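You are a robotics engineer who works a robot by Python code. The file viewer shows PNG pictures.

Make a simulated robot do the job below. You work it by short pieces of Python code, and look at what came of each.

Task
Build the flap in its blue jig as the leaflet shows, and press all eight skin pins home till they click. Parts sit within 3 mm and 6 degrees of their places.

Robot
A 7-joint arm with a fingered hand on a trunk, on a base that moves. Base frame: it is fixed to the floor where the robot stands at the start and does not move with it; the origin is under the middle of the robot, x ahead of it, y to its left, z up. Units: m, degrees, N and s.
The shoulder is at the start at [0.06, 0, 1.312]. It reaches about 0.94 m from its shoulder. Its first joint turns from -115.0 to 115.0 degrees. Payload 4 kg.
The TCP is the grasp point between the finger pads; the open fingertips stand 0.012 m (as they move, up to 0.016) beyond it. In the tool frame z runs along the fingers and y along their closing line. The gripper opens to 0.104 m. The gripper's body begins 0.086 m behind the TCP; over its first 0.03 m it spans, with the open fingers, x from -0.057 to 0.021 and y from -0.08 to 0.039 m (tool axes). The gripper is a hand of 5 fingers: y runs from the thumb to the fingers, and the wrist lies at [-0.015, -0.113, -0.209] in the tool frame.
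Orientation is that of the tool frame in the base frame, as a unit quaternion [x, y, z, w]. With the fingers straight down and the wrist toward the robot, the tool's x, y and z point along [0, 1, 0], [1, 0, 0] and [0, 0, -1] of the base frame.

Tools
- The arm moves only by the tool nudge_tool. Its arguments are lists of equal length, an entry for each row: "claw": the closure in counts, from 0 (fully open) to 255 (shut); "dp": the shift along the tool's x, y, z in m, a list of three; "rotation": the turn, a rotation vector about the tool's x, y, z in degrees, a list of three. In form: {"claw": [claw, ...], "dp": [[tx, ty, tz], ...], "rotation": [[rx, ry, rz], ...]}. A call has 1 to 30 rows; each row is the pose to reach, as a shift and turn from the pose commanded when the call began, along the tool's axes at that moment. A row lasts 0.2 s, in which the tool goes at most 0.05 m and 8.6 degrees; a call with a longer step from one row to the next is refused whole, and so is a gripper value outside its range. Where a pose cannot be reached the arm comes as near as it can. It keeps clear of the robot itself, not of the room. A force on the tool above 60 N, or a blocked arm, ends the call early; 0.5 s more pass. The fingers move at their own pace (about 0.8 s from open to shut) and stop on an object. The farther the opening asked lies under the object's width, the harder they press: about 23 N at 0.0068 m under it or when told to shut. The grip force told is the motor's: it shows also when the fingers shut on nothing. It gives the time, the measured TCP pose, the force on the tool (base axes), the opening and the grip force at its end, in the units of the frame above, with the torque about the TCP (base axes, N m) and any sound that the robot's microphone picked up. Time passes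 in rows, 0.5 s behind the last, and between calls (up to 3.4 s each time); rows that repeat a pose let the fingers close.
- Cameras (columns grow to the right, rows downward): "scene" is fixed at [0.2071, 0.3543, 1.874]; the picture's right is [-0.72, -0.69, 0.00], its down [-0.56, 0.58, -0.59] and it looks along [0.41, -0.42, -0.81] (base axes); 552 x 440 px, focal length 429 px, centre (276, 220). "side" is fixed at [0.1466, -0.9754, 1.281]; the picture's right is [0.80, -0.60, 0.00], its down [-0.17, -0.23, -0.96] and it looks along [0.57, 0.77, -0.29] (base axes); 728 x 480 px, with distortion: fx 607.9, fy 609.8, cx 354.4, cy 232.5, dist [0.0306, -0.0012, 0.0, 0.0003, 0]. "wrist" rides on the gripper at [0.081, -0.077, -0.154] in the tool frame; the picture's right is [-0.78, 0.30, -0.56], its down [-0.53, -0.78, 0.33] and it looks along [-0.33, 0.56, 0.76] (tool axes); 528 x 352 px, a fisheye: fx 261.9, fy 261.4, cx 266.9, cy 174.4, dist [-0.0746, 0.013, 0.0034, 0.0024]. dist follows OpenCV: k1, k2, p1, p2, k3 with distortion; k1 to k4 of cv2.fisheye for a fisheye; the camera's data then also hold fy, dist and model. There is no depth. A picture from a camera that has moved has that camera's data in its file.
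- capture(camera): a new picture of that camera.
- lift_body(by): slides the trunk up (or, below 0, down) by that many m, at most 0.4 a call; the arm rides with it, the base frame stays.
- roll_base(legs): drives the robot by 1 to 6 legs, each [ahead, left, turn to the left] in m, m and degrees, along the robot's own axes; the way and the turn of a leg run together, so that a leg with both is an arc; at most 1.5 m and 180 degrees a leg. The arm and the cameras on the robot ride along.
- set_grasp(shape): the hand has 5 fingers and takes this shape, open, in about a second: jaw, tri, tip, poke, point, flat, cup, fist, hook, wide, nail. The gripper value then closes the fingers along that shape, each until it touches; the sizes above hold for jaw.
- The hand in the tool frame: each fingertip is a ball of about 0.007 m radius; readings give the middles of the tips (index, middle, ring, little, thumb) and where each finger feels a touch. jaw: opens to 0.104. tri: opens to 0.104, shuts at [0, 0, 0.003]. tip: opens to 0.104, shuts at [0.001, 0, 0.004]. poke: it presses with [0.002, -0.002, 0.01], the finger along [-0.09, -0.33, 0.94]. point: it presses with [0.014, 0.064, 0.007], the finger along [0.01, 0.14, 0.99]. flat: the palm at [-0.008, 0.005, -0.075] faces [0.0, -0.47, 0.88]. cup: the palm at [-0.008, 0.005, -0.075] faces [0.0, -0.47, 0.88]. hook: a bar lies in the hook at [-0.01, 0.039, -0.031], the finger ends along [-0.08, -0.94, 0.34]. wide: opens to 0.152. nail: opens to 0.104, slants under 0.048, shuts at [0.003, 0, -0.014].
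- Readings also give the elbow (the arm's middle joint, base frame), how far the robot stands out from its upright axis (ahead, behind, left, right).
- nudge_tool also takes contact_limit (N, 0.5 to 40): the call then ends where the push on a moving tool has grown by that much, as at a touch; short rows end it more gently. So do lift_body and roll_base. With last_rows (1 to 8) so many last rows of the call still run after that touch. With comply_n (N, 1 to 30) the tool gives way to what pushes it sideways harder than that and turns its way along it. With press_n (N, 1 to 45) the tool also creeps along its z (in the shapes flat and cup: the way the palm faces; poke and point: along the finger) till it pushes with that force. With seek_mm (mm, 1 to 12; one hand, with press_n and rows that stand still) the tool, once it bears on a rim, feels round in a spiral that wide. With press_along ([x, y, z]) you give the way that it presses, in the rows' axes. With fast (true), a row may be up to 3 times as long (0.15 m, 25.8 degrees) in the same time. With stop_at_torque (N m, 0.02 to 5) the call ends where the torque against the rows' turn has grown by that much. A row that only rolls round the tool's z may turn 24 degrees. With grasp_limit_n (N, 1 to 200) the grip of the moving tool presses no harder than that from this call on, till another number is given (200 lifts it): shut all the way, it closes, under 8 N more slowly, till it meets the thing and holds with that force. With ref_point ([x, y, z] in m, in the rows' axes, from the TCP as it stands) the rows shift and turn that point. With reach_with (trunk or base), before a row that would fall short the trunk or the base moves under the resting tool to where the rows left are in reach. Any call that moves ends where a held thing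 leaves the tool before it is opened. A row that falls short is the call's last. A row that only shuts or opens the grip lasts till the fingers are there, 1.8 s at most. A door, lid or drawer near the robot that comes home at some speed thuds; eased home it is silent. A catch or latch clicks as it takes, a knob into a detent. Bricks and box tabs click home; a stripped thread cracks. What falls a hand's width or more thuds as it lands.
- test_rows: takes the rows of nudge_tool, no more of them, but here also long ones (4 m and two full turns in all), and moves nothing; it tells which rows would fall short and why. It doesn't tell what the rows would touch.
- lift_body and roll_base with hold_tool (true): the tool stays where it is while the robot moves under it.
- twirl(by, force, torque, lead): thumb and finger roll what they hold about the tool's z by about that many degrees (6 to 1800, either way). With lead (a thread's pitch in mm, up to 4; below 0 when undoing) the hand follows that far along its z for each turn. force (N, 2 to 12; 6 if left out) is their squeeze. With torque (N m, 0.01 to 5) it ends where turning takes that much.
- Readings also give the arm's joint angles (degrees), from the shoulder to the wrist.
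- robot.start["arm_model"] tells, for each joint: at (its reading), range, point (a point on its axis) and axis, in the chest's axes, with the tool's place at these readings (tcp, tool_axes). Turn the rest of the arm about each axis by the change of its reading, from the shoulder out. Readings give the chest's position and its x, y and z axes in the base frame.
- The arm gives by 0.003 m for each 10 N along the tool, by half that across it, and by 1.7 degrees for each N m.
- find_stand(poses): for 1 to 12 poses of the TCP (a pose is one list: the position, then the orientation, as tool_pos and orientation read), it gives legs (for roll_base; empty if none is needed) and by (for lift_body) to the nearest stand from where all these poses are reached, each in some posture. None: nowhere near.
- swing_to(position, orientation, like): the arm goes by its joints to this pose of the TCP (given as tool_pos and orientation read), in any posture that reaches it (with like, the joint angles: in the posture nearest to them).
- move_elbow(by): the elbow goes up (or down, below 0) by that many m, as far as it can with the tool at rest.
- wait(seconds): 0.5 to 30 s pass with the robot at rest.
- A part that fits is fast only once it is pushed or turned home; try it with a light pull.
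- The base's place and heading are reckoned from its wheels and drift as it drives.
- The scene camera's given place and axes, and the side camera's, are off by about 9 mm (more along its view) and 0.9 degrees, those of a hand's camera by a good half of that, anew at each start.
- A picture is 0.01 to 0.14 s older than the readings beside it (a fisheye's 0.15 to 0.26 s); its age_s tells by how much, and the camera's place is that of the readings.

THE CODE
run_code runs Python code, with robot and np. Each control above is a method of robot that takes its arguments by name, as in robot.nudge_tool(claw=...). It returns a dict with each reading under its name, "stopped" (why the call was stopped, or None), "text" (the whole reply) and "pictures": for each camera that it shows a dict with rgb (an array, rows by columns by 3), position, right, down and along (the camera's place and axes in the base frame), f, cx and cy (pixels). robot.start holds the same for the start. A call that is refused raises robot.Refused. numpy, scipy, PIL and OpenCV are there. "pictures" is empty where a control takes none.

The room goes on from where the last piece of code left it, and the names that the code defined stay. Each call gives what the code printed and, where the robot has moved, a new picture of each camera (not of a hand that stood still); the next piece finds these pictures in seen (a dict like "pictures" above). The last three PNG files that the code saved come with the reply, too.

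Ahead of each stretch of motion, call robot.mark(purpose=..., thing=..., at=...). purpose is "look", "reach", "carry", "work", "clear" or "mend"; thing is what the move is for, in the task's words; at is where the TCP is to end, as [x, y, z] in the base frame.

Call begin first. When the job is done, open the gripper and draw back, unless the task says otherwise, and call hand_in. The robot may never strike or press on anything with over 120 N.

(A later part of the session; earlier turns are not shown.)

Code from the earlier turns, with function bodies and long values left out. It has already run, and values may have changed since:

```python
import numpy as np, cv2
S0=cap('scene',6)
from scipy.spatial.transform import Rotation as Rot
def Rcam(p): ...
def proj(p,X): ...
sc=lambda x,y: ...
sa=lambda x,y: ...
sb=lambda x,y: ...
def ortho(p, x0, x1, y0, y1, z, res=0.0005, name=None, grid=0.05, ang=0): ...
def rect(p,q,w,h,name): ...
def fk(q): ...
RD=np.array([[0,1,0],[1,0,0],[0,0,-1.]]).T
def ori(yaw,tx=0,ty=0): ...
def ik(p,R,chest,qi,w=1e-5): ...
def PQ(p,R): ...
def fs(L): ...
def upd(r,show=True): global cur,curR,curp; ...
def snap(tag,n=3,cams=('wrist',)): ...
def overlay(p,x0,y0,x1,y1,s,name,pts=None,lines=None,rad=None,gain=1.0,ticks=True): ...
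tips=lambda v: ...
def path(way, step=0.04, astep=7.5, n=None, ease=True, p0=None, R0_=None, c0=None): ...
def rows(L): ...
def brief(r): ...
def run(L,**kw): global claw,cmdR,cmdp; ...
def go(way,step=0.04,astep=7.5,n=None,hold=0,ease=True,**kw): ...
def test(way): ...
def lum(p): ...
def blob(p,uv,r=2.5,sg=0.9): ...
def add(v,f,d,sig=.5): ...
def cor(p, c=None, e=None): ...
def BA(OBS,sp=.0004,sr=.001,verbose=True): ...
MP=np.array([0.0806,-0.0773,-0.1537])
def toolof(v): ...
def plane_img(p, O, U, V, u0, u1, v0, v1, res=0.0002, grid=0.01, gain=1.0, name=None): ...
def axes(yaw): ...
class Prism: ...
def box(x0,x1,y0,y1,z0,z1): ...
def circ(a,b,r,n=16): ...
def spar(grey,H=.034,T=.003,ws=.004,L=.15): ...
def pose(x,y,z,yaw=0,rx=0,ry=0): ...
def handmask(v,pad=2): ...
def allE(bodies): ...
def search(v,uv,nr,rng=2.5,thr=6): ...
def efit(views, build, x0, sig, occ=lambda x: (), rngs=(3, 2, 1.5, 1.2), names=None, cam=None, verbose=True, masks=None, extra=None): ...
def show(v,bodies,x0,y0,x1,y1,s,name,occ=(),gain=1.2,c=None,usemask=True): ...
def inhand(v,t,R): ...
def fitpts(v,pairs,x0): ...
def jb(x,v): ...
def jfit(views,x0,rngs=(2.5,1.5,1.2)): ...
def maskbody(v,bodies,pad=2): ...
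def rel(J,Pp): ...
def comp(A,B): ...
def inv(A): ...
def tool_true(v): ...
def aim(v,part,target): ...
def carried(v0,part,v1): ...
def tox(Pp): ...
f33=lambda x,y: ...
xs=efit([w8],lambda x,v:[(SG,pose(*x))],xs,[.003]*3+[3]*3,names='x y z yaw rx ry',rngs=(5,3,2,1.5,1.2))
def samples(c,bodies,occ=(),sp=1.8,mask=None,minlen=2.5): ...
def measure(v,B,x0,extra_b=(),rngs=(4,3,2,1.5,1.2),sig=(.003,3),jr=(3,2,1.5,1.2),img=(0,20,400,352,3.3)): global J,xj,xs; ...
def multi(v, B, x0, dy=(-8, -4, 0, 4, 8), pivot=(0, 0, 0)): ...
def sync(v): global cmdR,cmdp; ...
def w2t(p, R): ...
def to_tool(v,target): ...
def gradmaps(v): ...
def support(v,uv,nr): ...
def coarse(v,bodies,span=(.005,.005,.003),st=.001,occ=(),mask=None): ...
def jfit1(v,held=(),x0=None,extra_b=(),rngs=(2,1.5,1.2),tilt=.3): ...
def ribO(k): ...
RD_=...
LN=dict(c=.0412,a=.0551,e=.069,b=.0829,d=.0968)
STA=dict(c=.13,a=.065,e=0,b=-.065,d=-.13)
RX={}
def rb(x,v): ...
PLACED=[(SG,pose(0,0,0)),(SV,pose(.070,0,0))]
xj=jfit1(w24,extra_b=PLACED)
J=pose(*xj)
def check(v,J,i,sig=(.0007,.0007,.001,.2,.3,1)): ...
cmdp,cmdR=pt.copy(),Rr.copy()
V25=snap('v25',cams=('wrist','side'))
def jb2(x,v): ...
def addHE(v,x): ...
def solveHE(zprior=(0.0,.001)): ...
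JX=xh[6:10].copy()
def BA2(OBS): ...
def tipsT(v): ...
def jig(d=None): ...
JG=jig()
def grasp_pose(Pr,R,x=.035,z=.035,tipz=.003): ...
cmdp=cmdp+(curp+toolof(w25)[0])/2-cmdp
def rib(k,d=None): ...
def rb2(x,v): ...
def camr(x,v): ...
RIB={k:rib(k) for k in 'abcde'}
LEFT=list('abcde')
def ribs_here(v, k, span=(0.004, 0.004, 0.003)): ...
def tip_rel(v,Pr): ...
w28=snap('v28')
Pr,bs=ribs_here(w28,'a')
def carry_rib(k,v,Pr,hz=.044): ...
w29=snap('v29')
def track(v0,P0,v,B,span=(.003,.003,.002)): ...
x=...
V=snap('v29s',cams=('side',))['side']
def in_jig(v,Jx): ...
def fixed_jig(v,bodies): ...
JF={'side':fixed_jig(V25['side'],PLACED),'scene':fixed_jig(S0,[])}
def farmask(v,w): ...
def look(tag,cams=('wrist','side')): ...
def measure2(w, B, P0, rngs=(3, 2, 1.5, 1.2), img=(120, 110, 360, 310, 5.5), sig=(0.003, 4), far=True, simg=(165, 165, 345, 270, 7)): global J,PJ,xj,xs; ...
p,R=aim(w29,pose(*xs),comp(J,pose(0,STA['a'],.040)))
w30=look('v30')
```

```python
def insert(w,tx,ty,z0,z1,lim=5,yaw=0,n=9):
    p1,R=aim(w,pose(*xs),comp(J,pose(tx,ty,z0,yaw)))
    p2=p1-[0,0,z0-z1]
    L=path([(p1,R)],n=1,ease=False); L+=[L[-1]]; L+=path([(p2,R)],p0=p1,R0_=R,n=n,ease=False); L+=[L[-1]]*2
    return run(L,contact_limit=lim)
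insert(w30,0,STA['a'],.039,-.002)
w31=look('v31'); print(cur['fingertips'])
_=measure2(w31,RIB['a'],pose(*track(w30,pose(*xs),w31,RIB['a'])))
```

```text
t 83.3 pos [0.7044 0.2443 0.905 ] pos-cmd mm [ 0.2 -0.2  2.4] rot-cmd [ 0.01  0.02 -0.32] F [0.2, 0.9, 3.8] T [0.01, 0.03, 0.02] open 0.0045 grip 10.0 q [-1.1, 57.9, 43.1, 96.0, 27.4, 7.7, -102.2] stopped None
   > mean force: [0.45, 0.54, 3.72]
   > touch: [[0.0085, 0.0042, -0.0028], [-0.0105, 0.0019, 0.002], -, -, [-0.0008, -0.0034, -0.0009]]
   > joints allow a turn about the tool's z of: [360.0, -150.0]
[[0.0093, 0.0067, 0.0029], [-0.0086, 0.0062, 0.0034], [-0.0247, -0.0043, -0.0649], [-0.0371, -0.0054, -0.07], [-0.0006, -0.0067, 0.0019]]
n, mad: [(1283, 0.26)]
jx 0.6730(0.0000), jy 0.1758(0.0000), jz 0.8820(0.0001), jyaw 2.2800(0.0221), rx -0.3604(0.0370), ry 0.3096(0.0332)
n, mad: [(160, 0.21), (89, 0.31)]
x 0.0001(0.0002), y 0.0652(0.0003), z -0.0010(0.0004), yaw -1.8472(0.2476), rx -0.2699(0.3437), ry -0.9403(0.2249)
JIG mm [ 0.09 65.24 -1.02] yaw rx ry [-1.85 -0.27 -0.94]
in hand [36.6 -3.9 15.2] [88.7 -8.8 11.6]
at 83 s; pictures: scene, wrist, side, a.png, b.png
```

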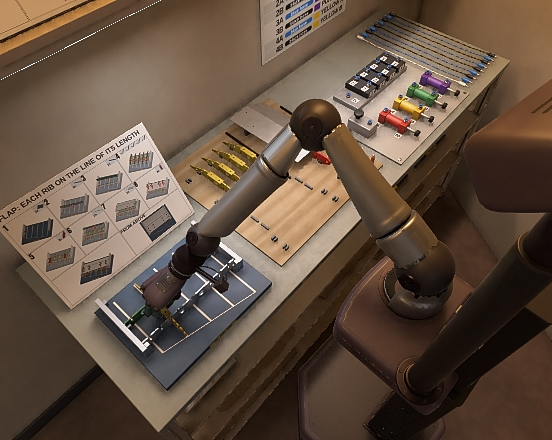

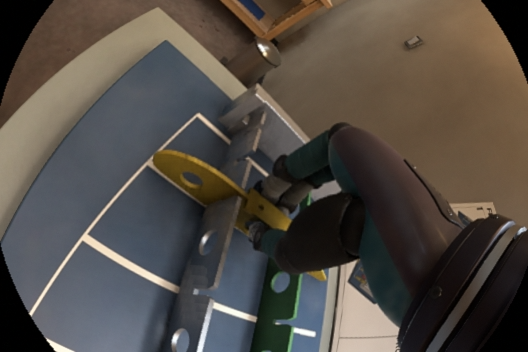

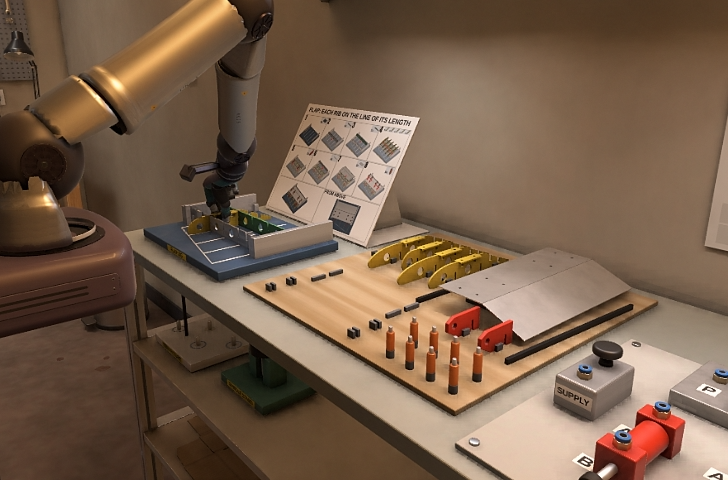

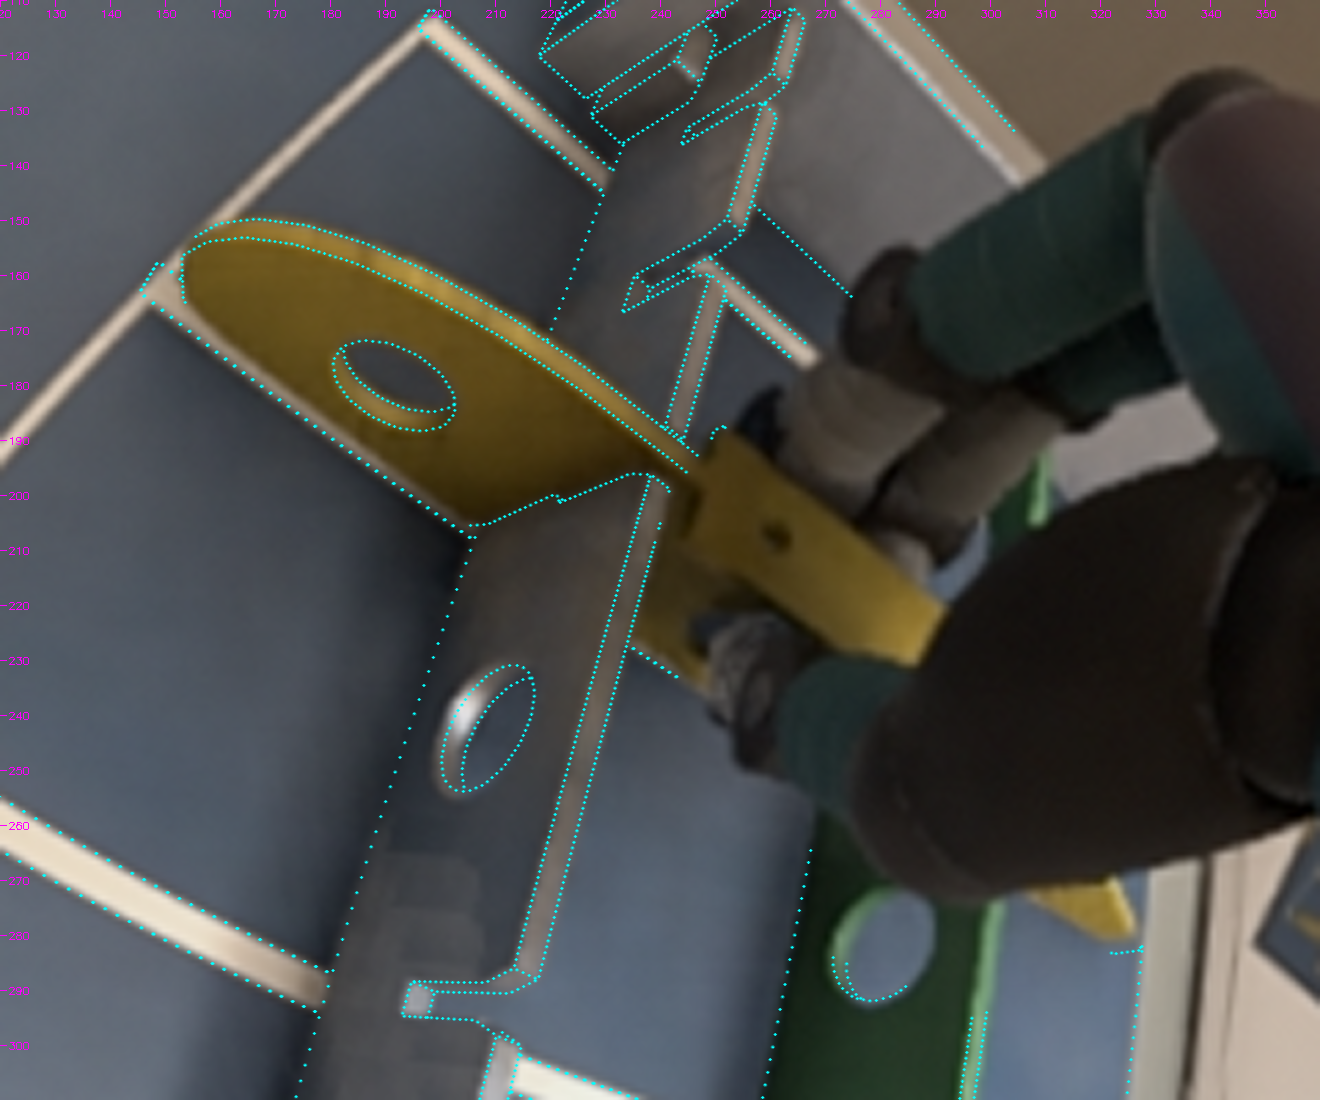

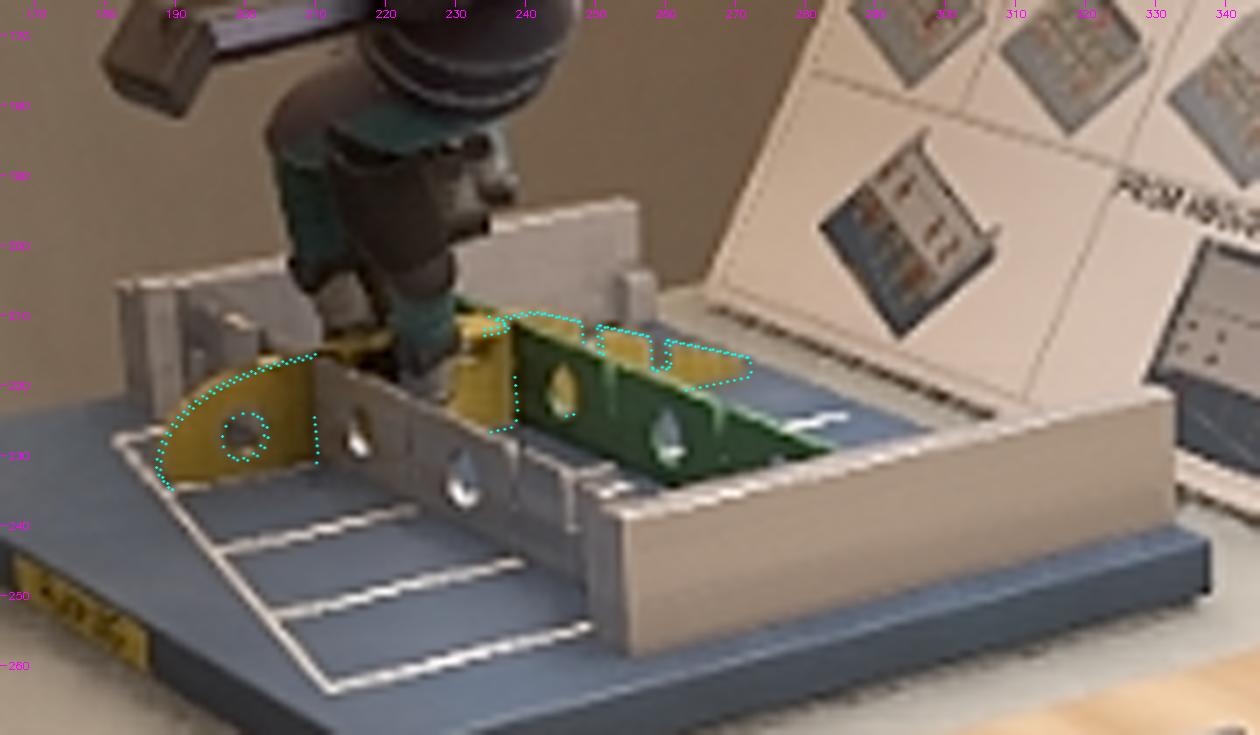

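```python
T30=tool_true(w30); P30=comp(pose(*w30['jig']),pose(-.00109,.06563,.04096,-.24,.01,.04))
GH=comp(inv(P30),T30); print(GH[0]*1e3,Rot.from_matrix(GH[1]@ori(90).T).as_euler('ZYX',degrees=True))
GH=(GH[0]+[0,0,.0005],GH[1])
PLACED.append((RIB['a'],pose(0,STA['a'],0)))
def release_and_fetch(kprev,k,G,op=178):
    robot.mark(purpose='clear',thing='rib for line %d'%(3-round(STA[kprev]/.065)),at=[float(a) for a in cmdp+[0,0,.05]])
    p0=cmdp.copy()
    L=[(p0+[0,0,.001],cmdR,215),(p0+[0,0,.001],cmdR,op),(p0+[0,0,.002],cmdR,op)]
    L+=path([(p0+[0,0,.05],None,op)],p0=L[-1][0],c0=op,step=.015,ease=False)
    run(L)
    Tg=comp(pose(*RX[k]),G); p,R=Tg
    robot.mark(purpose='reach',thing='rib for line %d'%(3-round(STA[k]/.065)),at=[float(a) for a in p])
    run((lambda L:L+[L[-1]]*3)(path([([.75,(cmdp[1]-.06)/2,.975],R,190),([.82,min(p[1]+.03,-.07),.97],R,195),(p+[-.015,0,.05],R,198),(p+[0,0,.033],R,198)])))
release_and_fetch('a','b',GH)
w32=snap('v32'); Pr,bs=ribs_here(w32,'b'); tip_rel(w32,Pr); print(cur['elbow'])
_=show(w32,bs,70,130,330,352,5,'a.png')
```

```text
[33.4062  0.6251 23.0107] [ -2.8868 -12.0025   8.7284]
t 85.9 pos [0.7053 0.2447 0.9524] pos-cmd mm [ 1.1  0.2 -0.2] rot-cmd [-0.1   0.14 -0.32] F [0.4, 0.0, 0.2] T [-0.02, 0.02, 0.03] open 0.0303 grip 0.1 q [-2.3, 50.2, 41.4, 96.3, 28.3, 12.8, -97.2] stopped None
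   > joints allow a turn about the tool's z of: [360.0, -150.0]
t 90.0 pos [ 0.9336 -0.1324  0.9256] pos-cmd mm [ 0.6 -0.6 -0.7] rot-cmd [-0.11  0.21 -0.18] F [0.4, -0.5, -1.2] T [-0.04, 0.0, -0.01] open 0.0242 grip 0.1 q [24.9, 71.9, 33.7, 48.5, 16.6, 64.7, -114.7] stopped None
   > mean force: [0.31, 0.03, 0.06]
   > joints allow a turn about the tool's z of: [240.0, -40.0]
n, mad: [(1138, 0.26)]
shift [-0.2374 -1.2501  0.5877  0.4253 -0.2466] [-0.0811  0.446 ]
tips in part frame mm [[26.1, 19.3, 51.5], [41.7, 19.4, 54.9], [33.0, -18.6, 48.5]]
[0.5825, -0.2875, 1.2482]
at 90 s; pictures: scene, wrist, side, a.png
```

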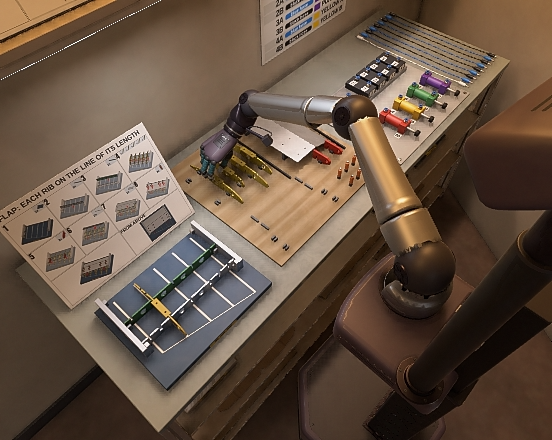

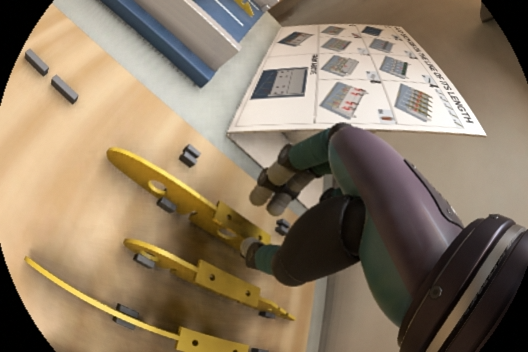

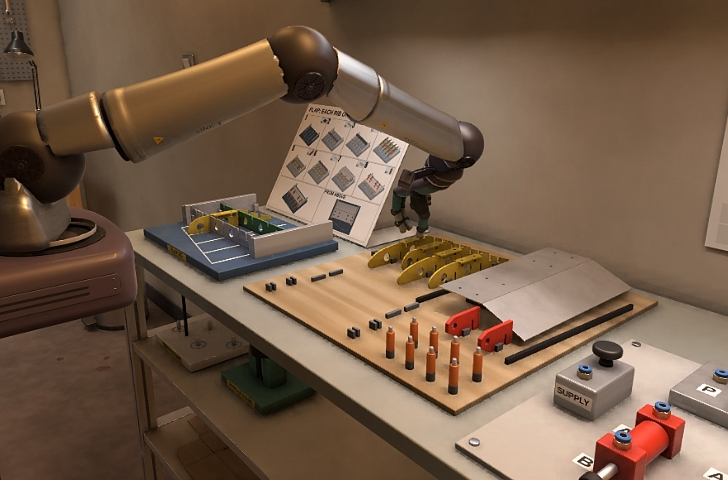

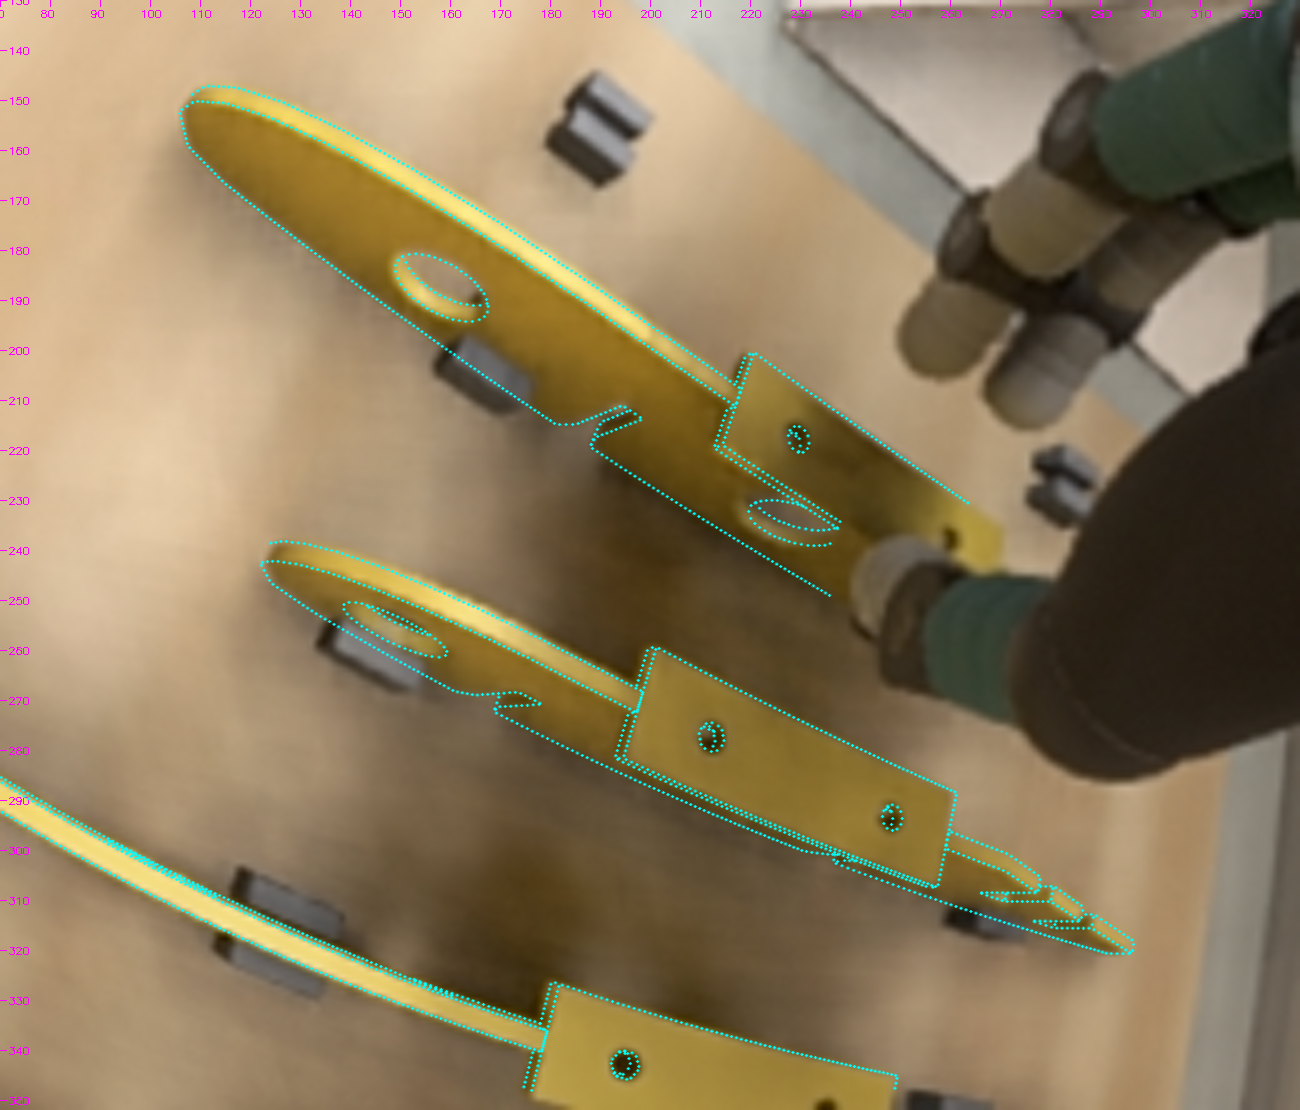

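```python
def grab_rib(w,Pr,k,G):
    p,R=to_tool(w,comp(Pr,G))
    L=path([(p,R,200)],n=5)+[(p,R,215)]+[(p,R,255)]*3
    run(L,grasp_limit_n=10)
    v=snap('g'+k); Pr,bs=ribs_here(v,k,span=(.003,.003,.002)); tip_rel(v,Pr); return v,Pr,bs
w33,Pr,bs=grab_rib(w32,Pr,'b',GH)
assert cur['grip_force']>6 and cur['opening']<.009
carry_rib('b',w33,Pr,hz=.043); LEFT.remove('b')
w34=look('v34'); print(cur['fingertips'])
_=measure2(w34,RIB['b'],pose(*track(w33,Pr,w34,RIB['b'])),rngs=(5,3,2,1.5,1.2),img=(80,110,360,310,4.8))
```

```text
t 93.7 pos [ 0.9337 -0.132   0.8949] pos-cmd mm [ 0.3 -0.9 -0.1] rot-cmd [-0.13  0.02 -0.25] F [0.5, -0.5, 0.6] T [-0.01, 0.04, -0.02] open 0.0074 grip 10.0 q [25.1, 75.3, 34.0, 48.0, 16.6, 62.9, -117.3] stopped None
   > mean force: [-0.05, -0.11, -0.13]
   > touch: [[0.0078, 0.0035, -0.002], [-0.009, 0.0024, 0.0], -, -, [-0.0004, -0.0037, -0.0028]]
   > joints allow a turn about the tool's z of: [240.0, -40.0]
n, mad: [(1158, 0.3)]
shift [-0.9231 -1.5765  0.5822  0.9098  0.564 ] [0.5072 3.5624]
tips in part frame mm [[26.3, 7.4, 20.5], [43.1, 8.8, 24.9], [32.9, -6.5, 22.2]]
t 98.1 pos [0.7125 0.1162 0.9509] pos-cmd mm [ 2.2 -0.9  1.7] rot-cmd [-0.13  0.06 -0.02] F [-0.5, -0.6, -0.2] T [0.02, 0.02, 0.04] open 0.0057 grip 9.8 q [16.0, 45.8, 44.1, 105.8, 29.6, 18.6, -109.1] stopped None
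   > mean force: [0.26, -0.07, -0.79]
   > touch: [[0.0078, 0.0031, -0.0031], [-0.0102, 0.0032, 0.0002], -, -, [-0.0002, -0.0047, -0.0027]]
   > joints allow a turn about the tool's z of: [360.0, -160.0]
[[0.0077, 0.005, 0.0037], [-0.0087, 0.007, 0.002], [-0.0255, -0.0039, -0.0654], [-0.0373, -0.0057, -0.0707], [-0.0018, -0.0094, 0.0025]]
n, mad: [(2854, 0.26)]
jx 0.6736(0.0000), jy 0.1764(0.0000), jz 0.8817(0.0001), jyaw 2.4043(0.0136), rx -0.1408(0.0259), ry 0.3204(0.0347)
n, mad: [(295, 0.13), (159, 0.22)]
x 0.0035(0.0001), y -0.0673(0.0001), z 0.0457(0.0002), yaw 4.4715(0.1006), rx -0.9658(0.1343), ry -1.5546(0.1345)
JIG mm [  3.49 -67.31  45.71] yaw rx ry [ 4.47 -0.97 -1.55]
in hand [35.9 -7.9 14.4] [82.8 -5.1 11.7]
at 98 s; pictures: scene, wrist, side, a.png, b.png
```

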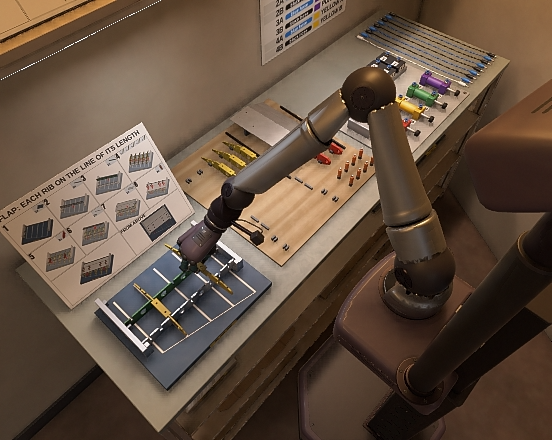

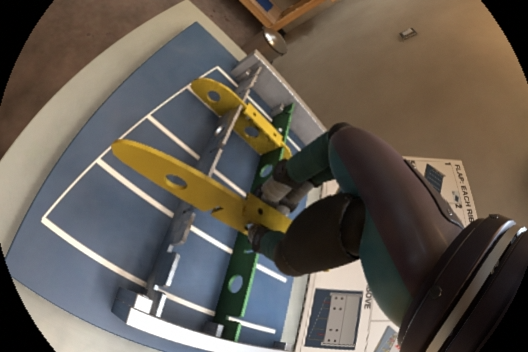

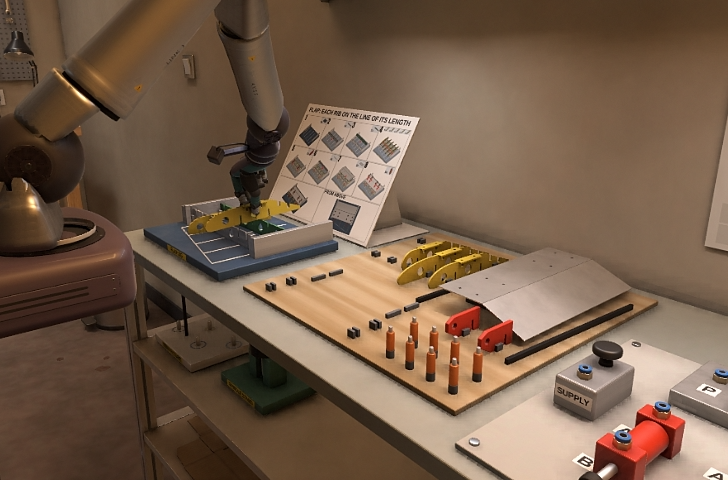

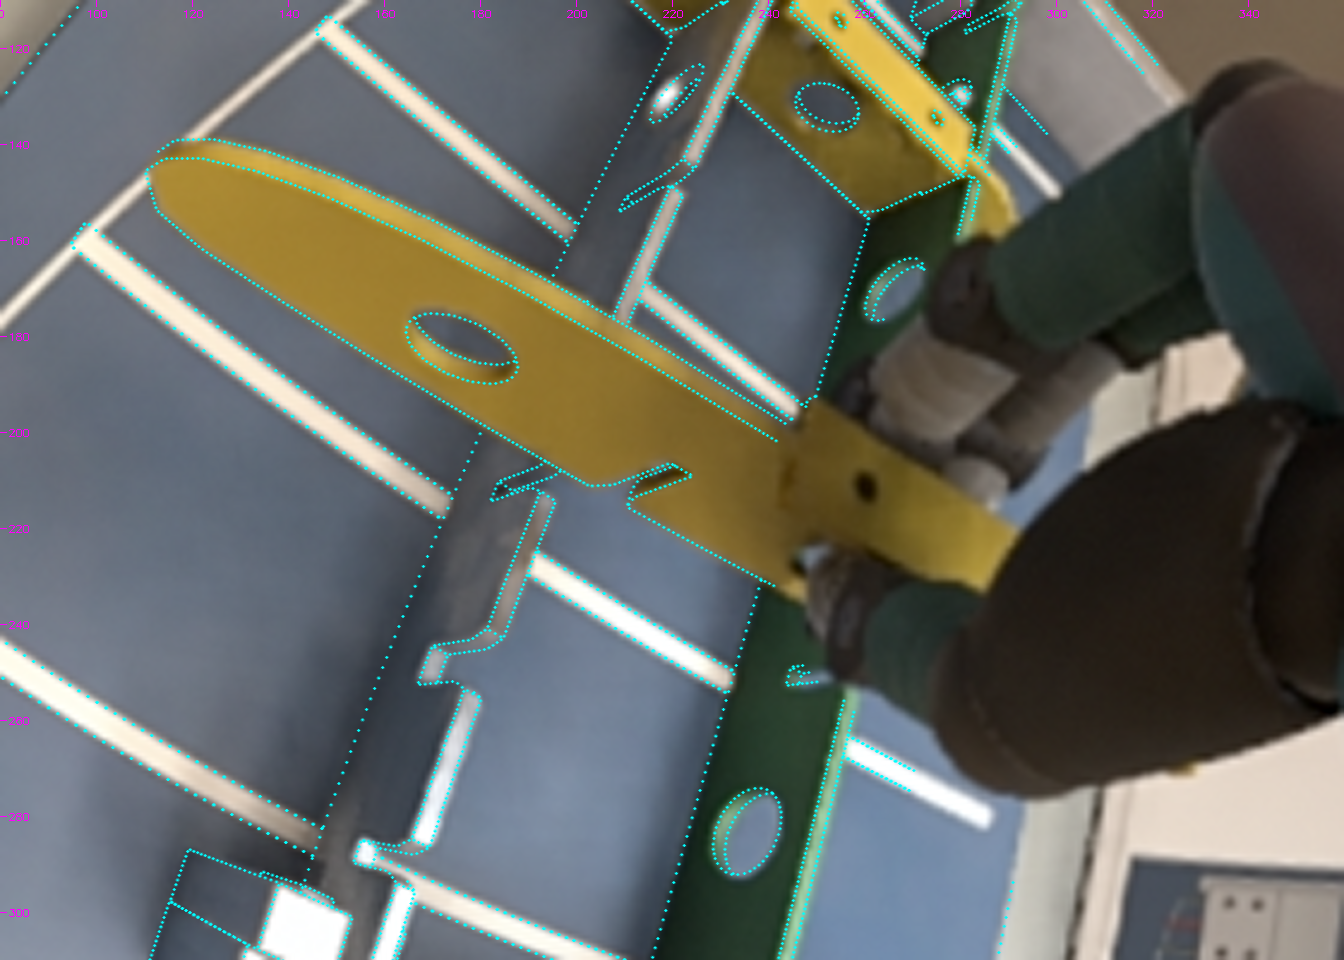

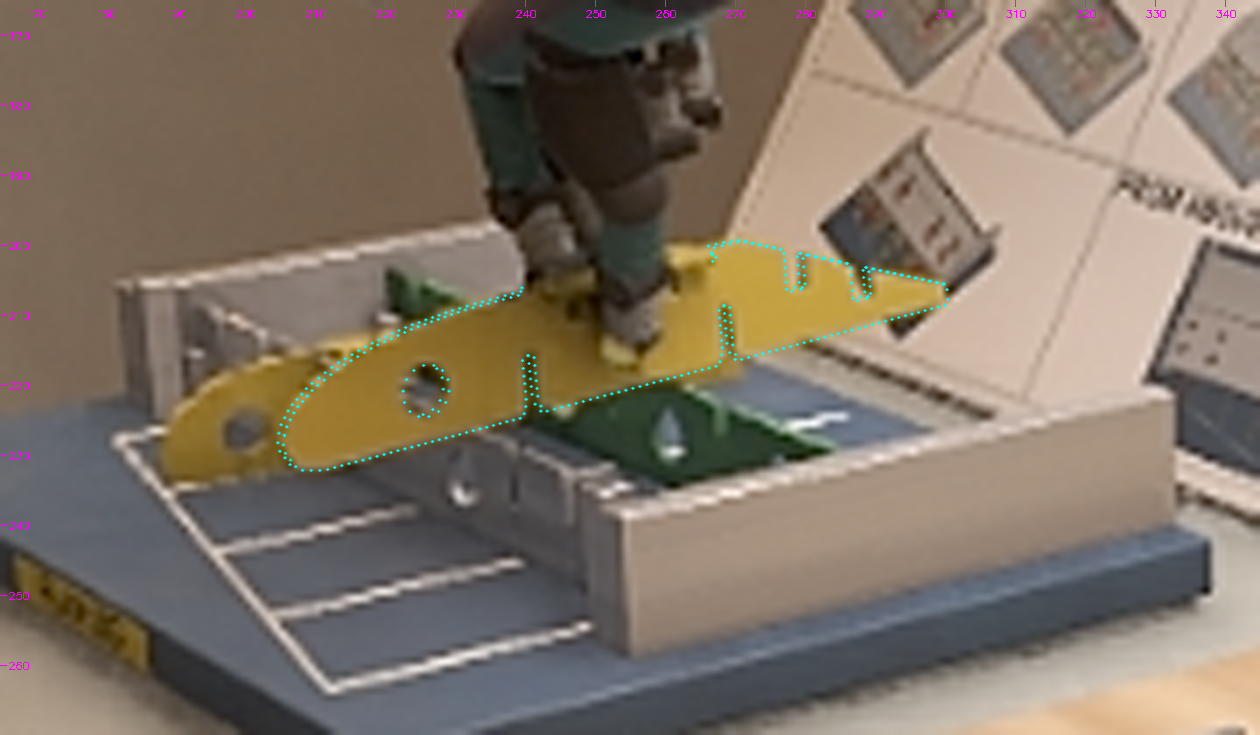

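```python
def square(w,B,tx,ty,z,tag,**kw):
    p,R=aim(w,pose(*xs),comp(J,pose(tx,ty,z)))
    go([(p,R)],step=.006,astep=2.5,hold=3)
    v=look(tag); x=measure2(v,B,pose(*track(w,pose(*xs),v,B)),**kw); return v,x
w35,x=square(w34,RIB['b'],0,STA['b'],.039,'v35',img=None)
ok=abs(x[0])<.0025 and abs(x[1]-STA['b'])<.0025 and abs(x[3])<1.5
if ok:
    insert(w35,0,STA['b'],.0375,-.002)
    w36=look('v36'); print(cur['fingertips'])
    _=measure2(w36,RIB['b'],pose(*track(w35,pose(*xs),w36,RIB['b'])),img=(80,110,360,310,4.8))
```

```text
t 99.6 pos [0.7097 0.1154 0.9409] pos-cmd mm [ 2.  -1.  -0.8] rot-cmd [-0.1   0.05 -0.11] F [-1.1, 0.8, -0.6] T [-0.04, 0.03, 0.0] open 0.0058 grip 10.2 q [16.9, 47.1, 45.1, 107.5, 31.7, 14.5, -107.9] stopped None
   > mean force: [0.11, -0.01, -0.54]
   > touch: [[0.0079, 0.0027, -0.0032], [-0.0093, 0.0026, 0.0001], -, -, [-0.0006, -0.0049, -0.0027]]
   > joints allow a turn about the tool's z of: [360.0, -160.0]
n, mad: [(2889, 0.27)]
jx 0.6738(0.0000), jy 0.1771(0.0000), jz 0.8807(0.0000), jyaw 2.4347(0.0136), rx 0.0184(0.0238), ry 0.0551(0.0351)
n, mad: [(290, 0.14), (175, 0.27)]
x -0.0007(0.0001), y -0.0642(0.0001), z 0.0369(0.0002), yaw -1.2805(0.1089), rx 0.0795(0.1334), ry -0.8112(0.1471)
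JIG mm [ -0.65 -64.22  36.88] yaw rx ry [-1.28  0.08 -0.81]
in hand [35.7 -6.9 15.6] [84.1 -5.1 10.6]
t 102.4 pos [0.7098 0.1152 0.9039] pos-cmd mm [ 1.2 -1.3  1.5] rot-cmd [-0.1  -0.13 -0.1 ] F [0.8, 0.9, 3.5] T [-0.01, -0.01, -0.01] open 0.0056 grip 9.7 q [16.7, 53.8, 44.7, 106.0, 29.2, 12.4, -110.5] stopped None
   > mean force: [0.99, 0.09, 3.41]
   > touch: [[0.0077, 0.0, 0.001], [-0.0087, 0.0012, 0.0003], -, -, [0.0003, -0.0056, -0.002]]
   > joints allow a turn about the tool's z of: [360.0, -160.0]
[[0.0081, 0.0052, 0.0034], [-0.0094, 0.0061, 0.0016], [-0.0255, -0.0039, -0.0654], [-0.0373, -0.0057, -0.0707], [-0.0006, -0.0094, 0.0018]]
n, mad: [(2266, 0.3)]
jx 0.6726(0.0000), jy 0.1773(0.0000), jz 0.8814(0.0000), jyaw 2.3189(0.0131), rx -0.2500(0.0213), ry 0.4058(0.0285)
n, mad: [(195, 0.14), (90, 0.33)]
x 0.0002(0.0002), y -0.0646(0.0002), z -0.0009(0.0003), yaw -0.2653(0.1695), rx 0.4282(0.2784), ry -0.6455(0.2272)
JIG mm [  0.16 -64.64  -0.91] yaw rx ry [-0.27  0.43 -0.65]
in hand [35.5 -6.8 15.5] [84.3 -5.2 10.3]
at 102 s; pictures: scene, wrist, side, a.png, b.png
```

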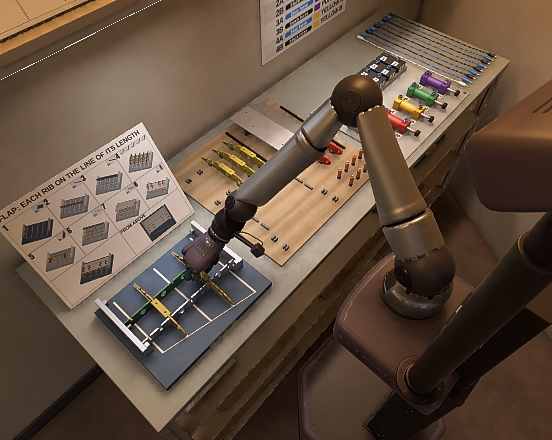

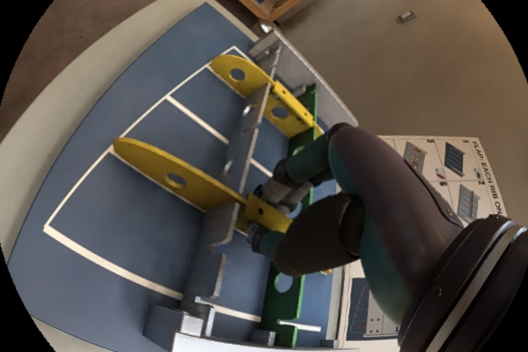

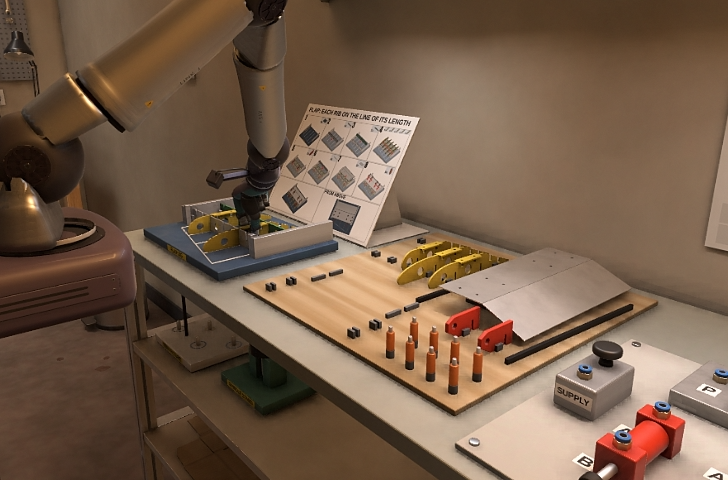

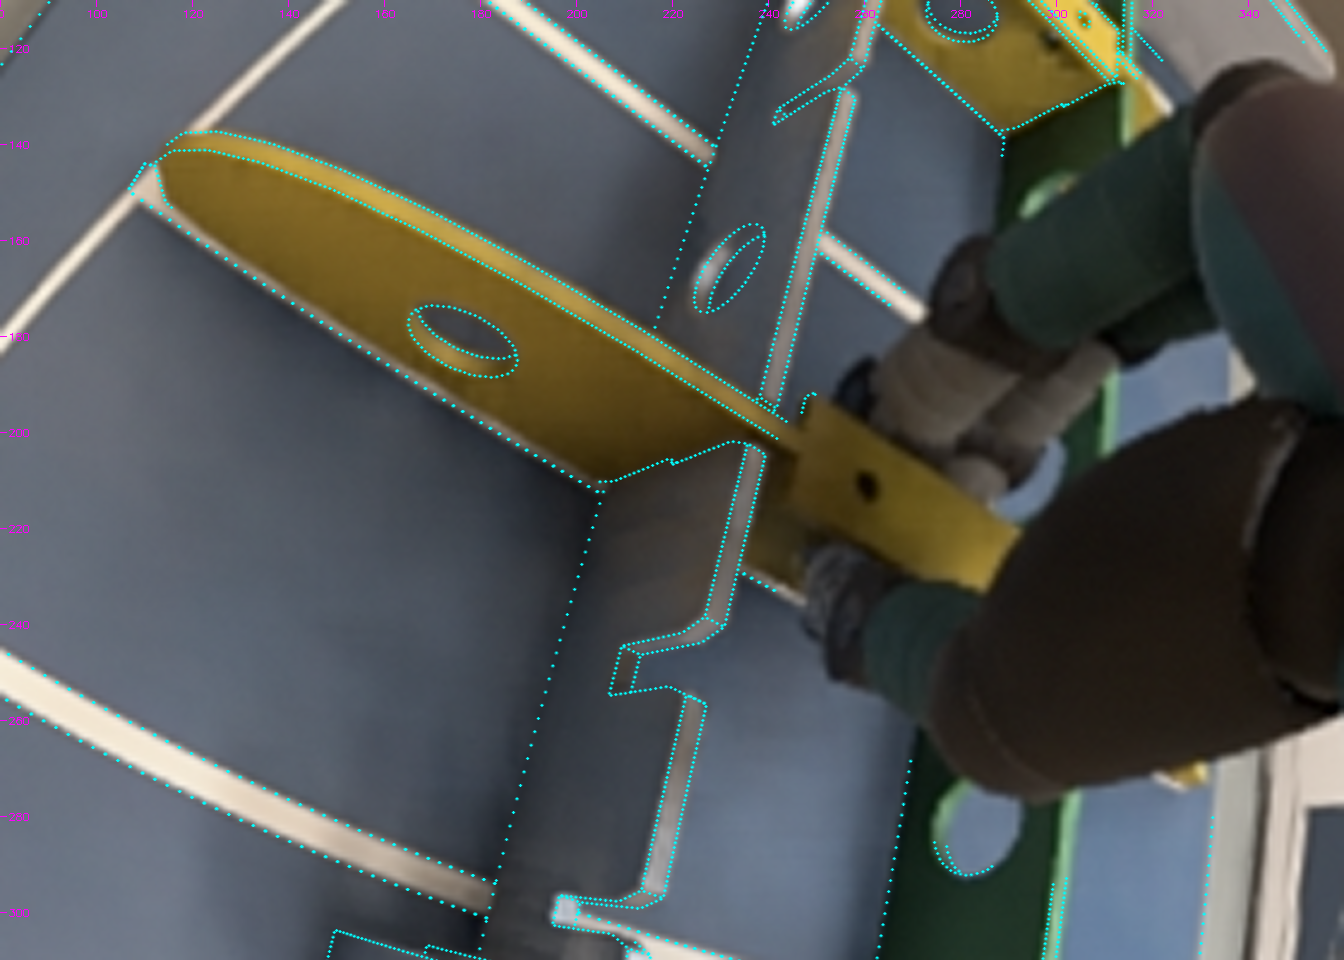

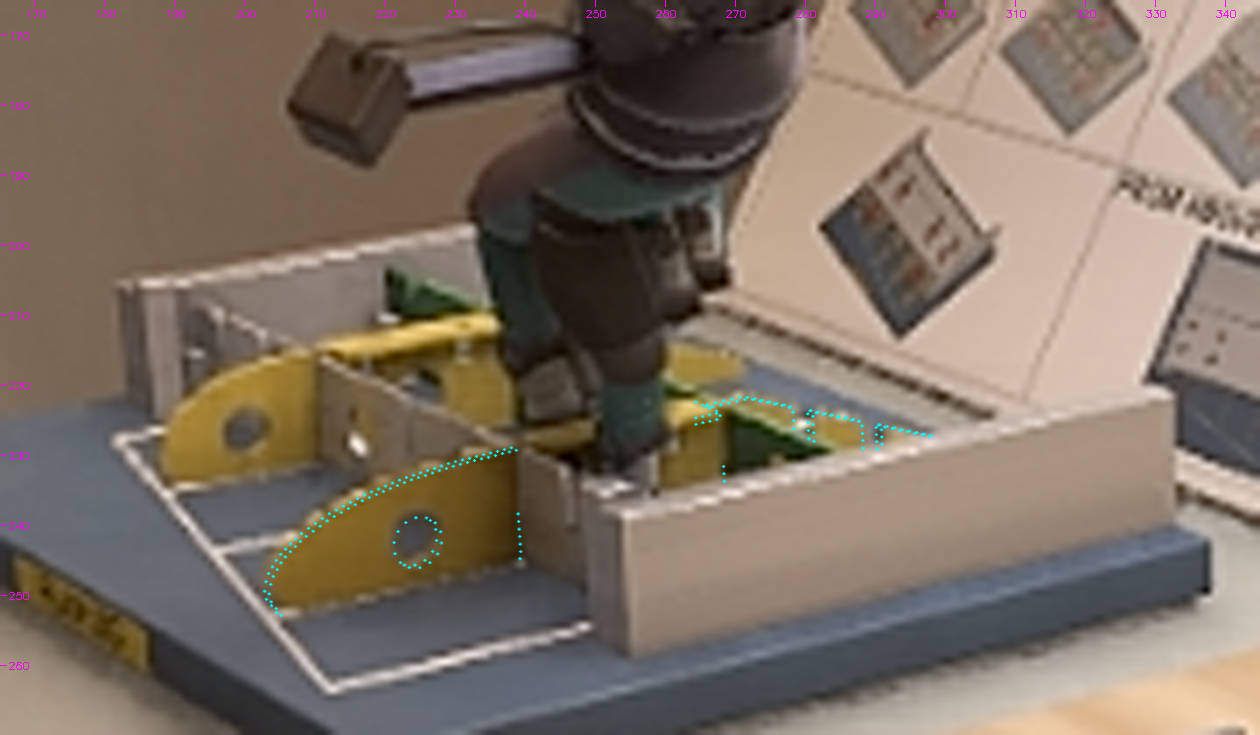

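```python
PLACED.append((RIB['b'],pose(0,STA['b'],0)))
release_and_fetch('b','c',GH)
w37=snap('v37'); Pr,bs=ribs_here(w37,'c'); Q=tip_rel(w37,Pr)
assert abs(Q[:,1][[0,2]].mean())<.004
w38,Pr,bs=grab_rib(w37,Pr,'c',GH)
assert cur['grip_force']>6 and cur['opening']<.009
carry_rib('c',w38,Pr,hz=.053); LEFT.remove('c')
w39=look('v39'); print(cur['fingertips'])
_=measure2(w39,RIB['c'],pose(*track(w38,Pr,w39,RIB['c'])),rngs=(5,3,2,1.5,1.2),img=(80,110,360,310,4.8))
```

```text
t 105.2 pos [0.7098 0.1148 0.9521] pos-cmd mm [ 1.2 -1.7 -0.3] rot-cmd [-0.21 -0.01 -0.1 ] F [0.5, -0.3, 0.2] T [0.03, 0.0, -0.01] open 0.0326 grip 0.0 q [16.2, 45.1, 43.7, 106.4, 32.0, 18.3, -107.2] stopped None
   > joints allow a turn about the tool's z of: [360.0, -160.0]
t 109.1 pos [ 0.9363 -0.1824  0.924 ] pos-cmd mm [ 1.3 -2.4 -2.3] rot-cmd [-0.13  0.07 -0.06] F [0.3, 1.2, -0.1] T [-0.01, -0.01, -0.06] open 0.0256 grip 0.1 q [27.3, 74.5, 33.1, 42.4, 16.0, 70.6, -116.7] stopped None
   > mean force: [0.33, 0.02, -0.04]
   > joints allow a turn about the tool's z of: [240.0, -30.0]
n, mad: [(1137, 0.24)]
shift [-0.3666  0.2358  0.8128  0.1322  0.0257] [-0.668  -0.1729]
tips in part frame mm [[27.4, 17.1, 51.8], [44.7, 17.3, 54.0], [34.8, -21.1, 47.7]]
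t 112.3 pos [ 0.9351 -0.179   0.8961] pos-cmd mm [ 1.3 -0.9  0.3] rot-cmd [-0.04  0.05 -0.14] F [0.0, 0.7, -0.1] T [0.01, 0.0, -0.04] open 0.0098 grip 0.1 q [27.3, 76.7, 33.0, 43.2, 15.9, 67.9, -118.1] stopped None
   > mean force: [0.06, 0.01, -0.1]
   > touch: [[0.0076, 0.0061, -0.0075], -, -, -, [0.0003, -0.0092, -0.0069]]
   > joints allow a turn about the tool's z of: [240.0, -30.0]
n, mad: [(1032, 0.23)]
shift [-1.1007 -1.1666  0.1424  0.5365  0.6458] [-0.2657  4.2871]
tips in part frame mm [[24.9, 10.0, 21.6], [41.9, 16.7, 25.8], [32.3, -7.2, 23.3]]
Traceback (most recent call last):
  File "code60", line 7, in <module>
    assert cur['grip_force']>6 and cur['opening']<.009
           ^^^^^^^^^^^^^^^^^^^^^^^^^^^^^^^^^^^^^^^^^^^
AssertionError
at 112 s; pictures: scene, wrist, side
```

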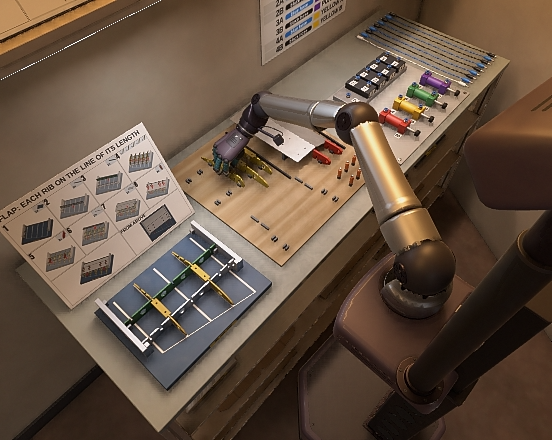

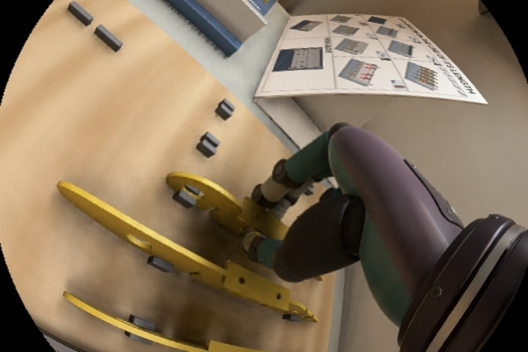

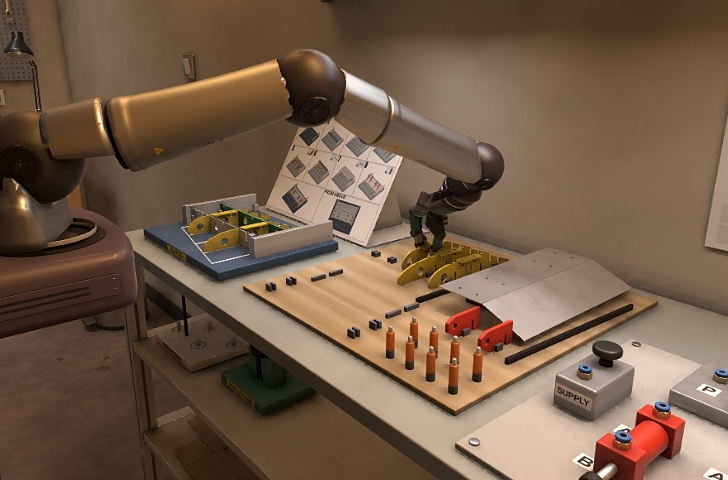

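```python
print(cur['fingertips'])
run([(cmdp,cmdR,255)]*3,grasp_limit_n=10); print(cur['fingertips'])
w38=snap('gc2'); Pr,bs=ribs_here(w38,'c',span=(.003,.003,.002)); tip_rel(w38,Pr)
overlay(w38,190,150,330,280,9,'a.png',gain=1.7)
```

```text
[[0.0081, 0.0053, 0.003], [-0.0091, 0.0127, 0.0029], [-0.0254, -0.0067, -0.056], [-0.0364, -0.0078, -0.062], [-0.0002, -0.0116, 0.0017]]
t 113.5 pos [ 0.9351 -0.179   0.8961] pos-cmd mm [ 1.3 -0.9  0.3] rot-cmd [-0.04  0.05 -0.14] F [-0.1, -0.4, -0.4] T [0.0, 0.02, 0.0] open 0.0039 grip 9.6 q [27.3, 76.7, 33.0, 43.2, 15.9, 67.9, -118.1] stopped None
   > mean force: [0.19, -0.14, 0.06]
   > touch: [[0.0087, 0.0041, -0.0052], [-0.009, 0.0009, 0.0009], -, -, [-0.0002, -0.0055, -0.0033]]
   > joints allow a turn about the tool's z of: [240.0, -30.0]
[[0.0081, 0.0053, 0.003], [-0.0088, 0.0048, 0.003], [-0.0243, -0.0065, -0.0608], [-0.0361, -0.0081, -0.0659], [0.0, -0.0103, 0.0015]]
n, mad: [(952, 0.24)]
shift [-1.2137 -1.0544  0.2531 -0.1899  0.7251] [-0.0423  2.4244]
tips in part frame mm [[25.8, 9.0, 21.8], [42.3, 7.7, 25.3], [32.9, -7.0, 23.3]]
at 113 s; pictures: scene, wrist, side, a.png
```

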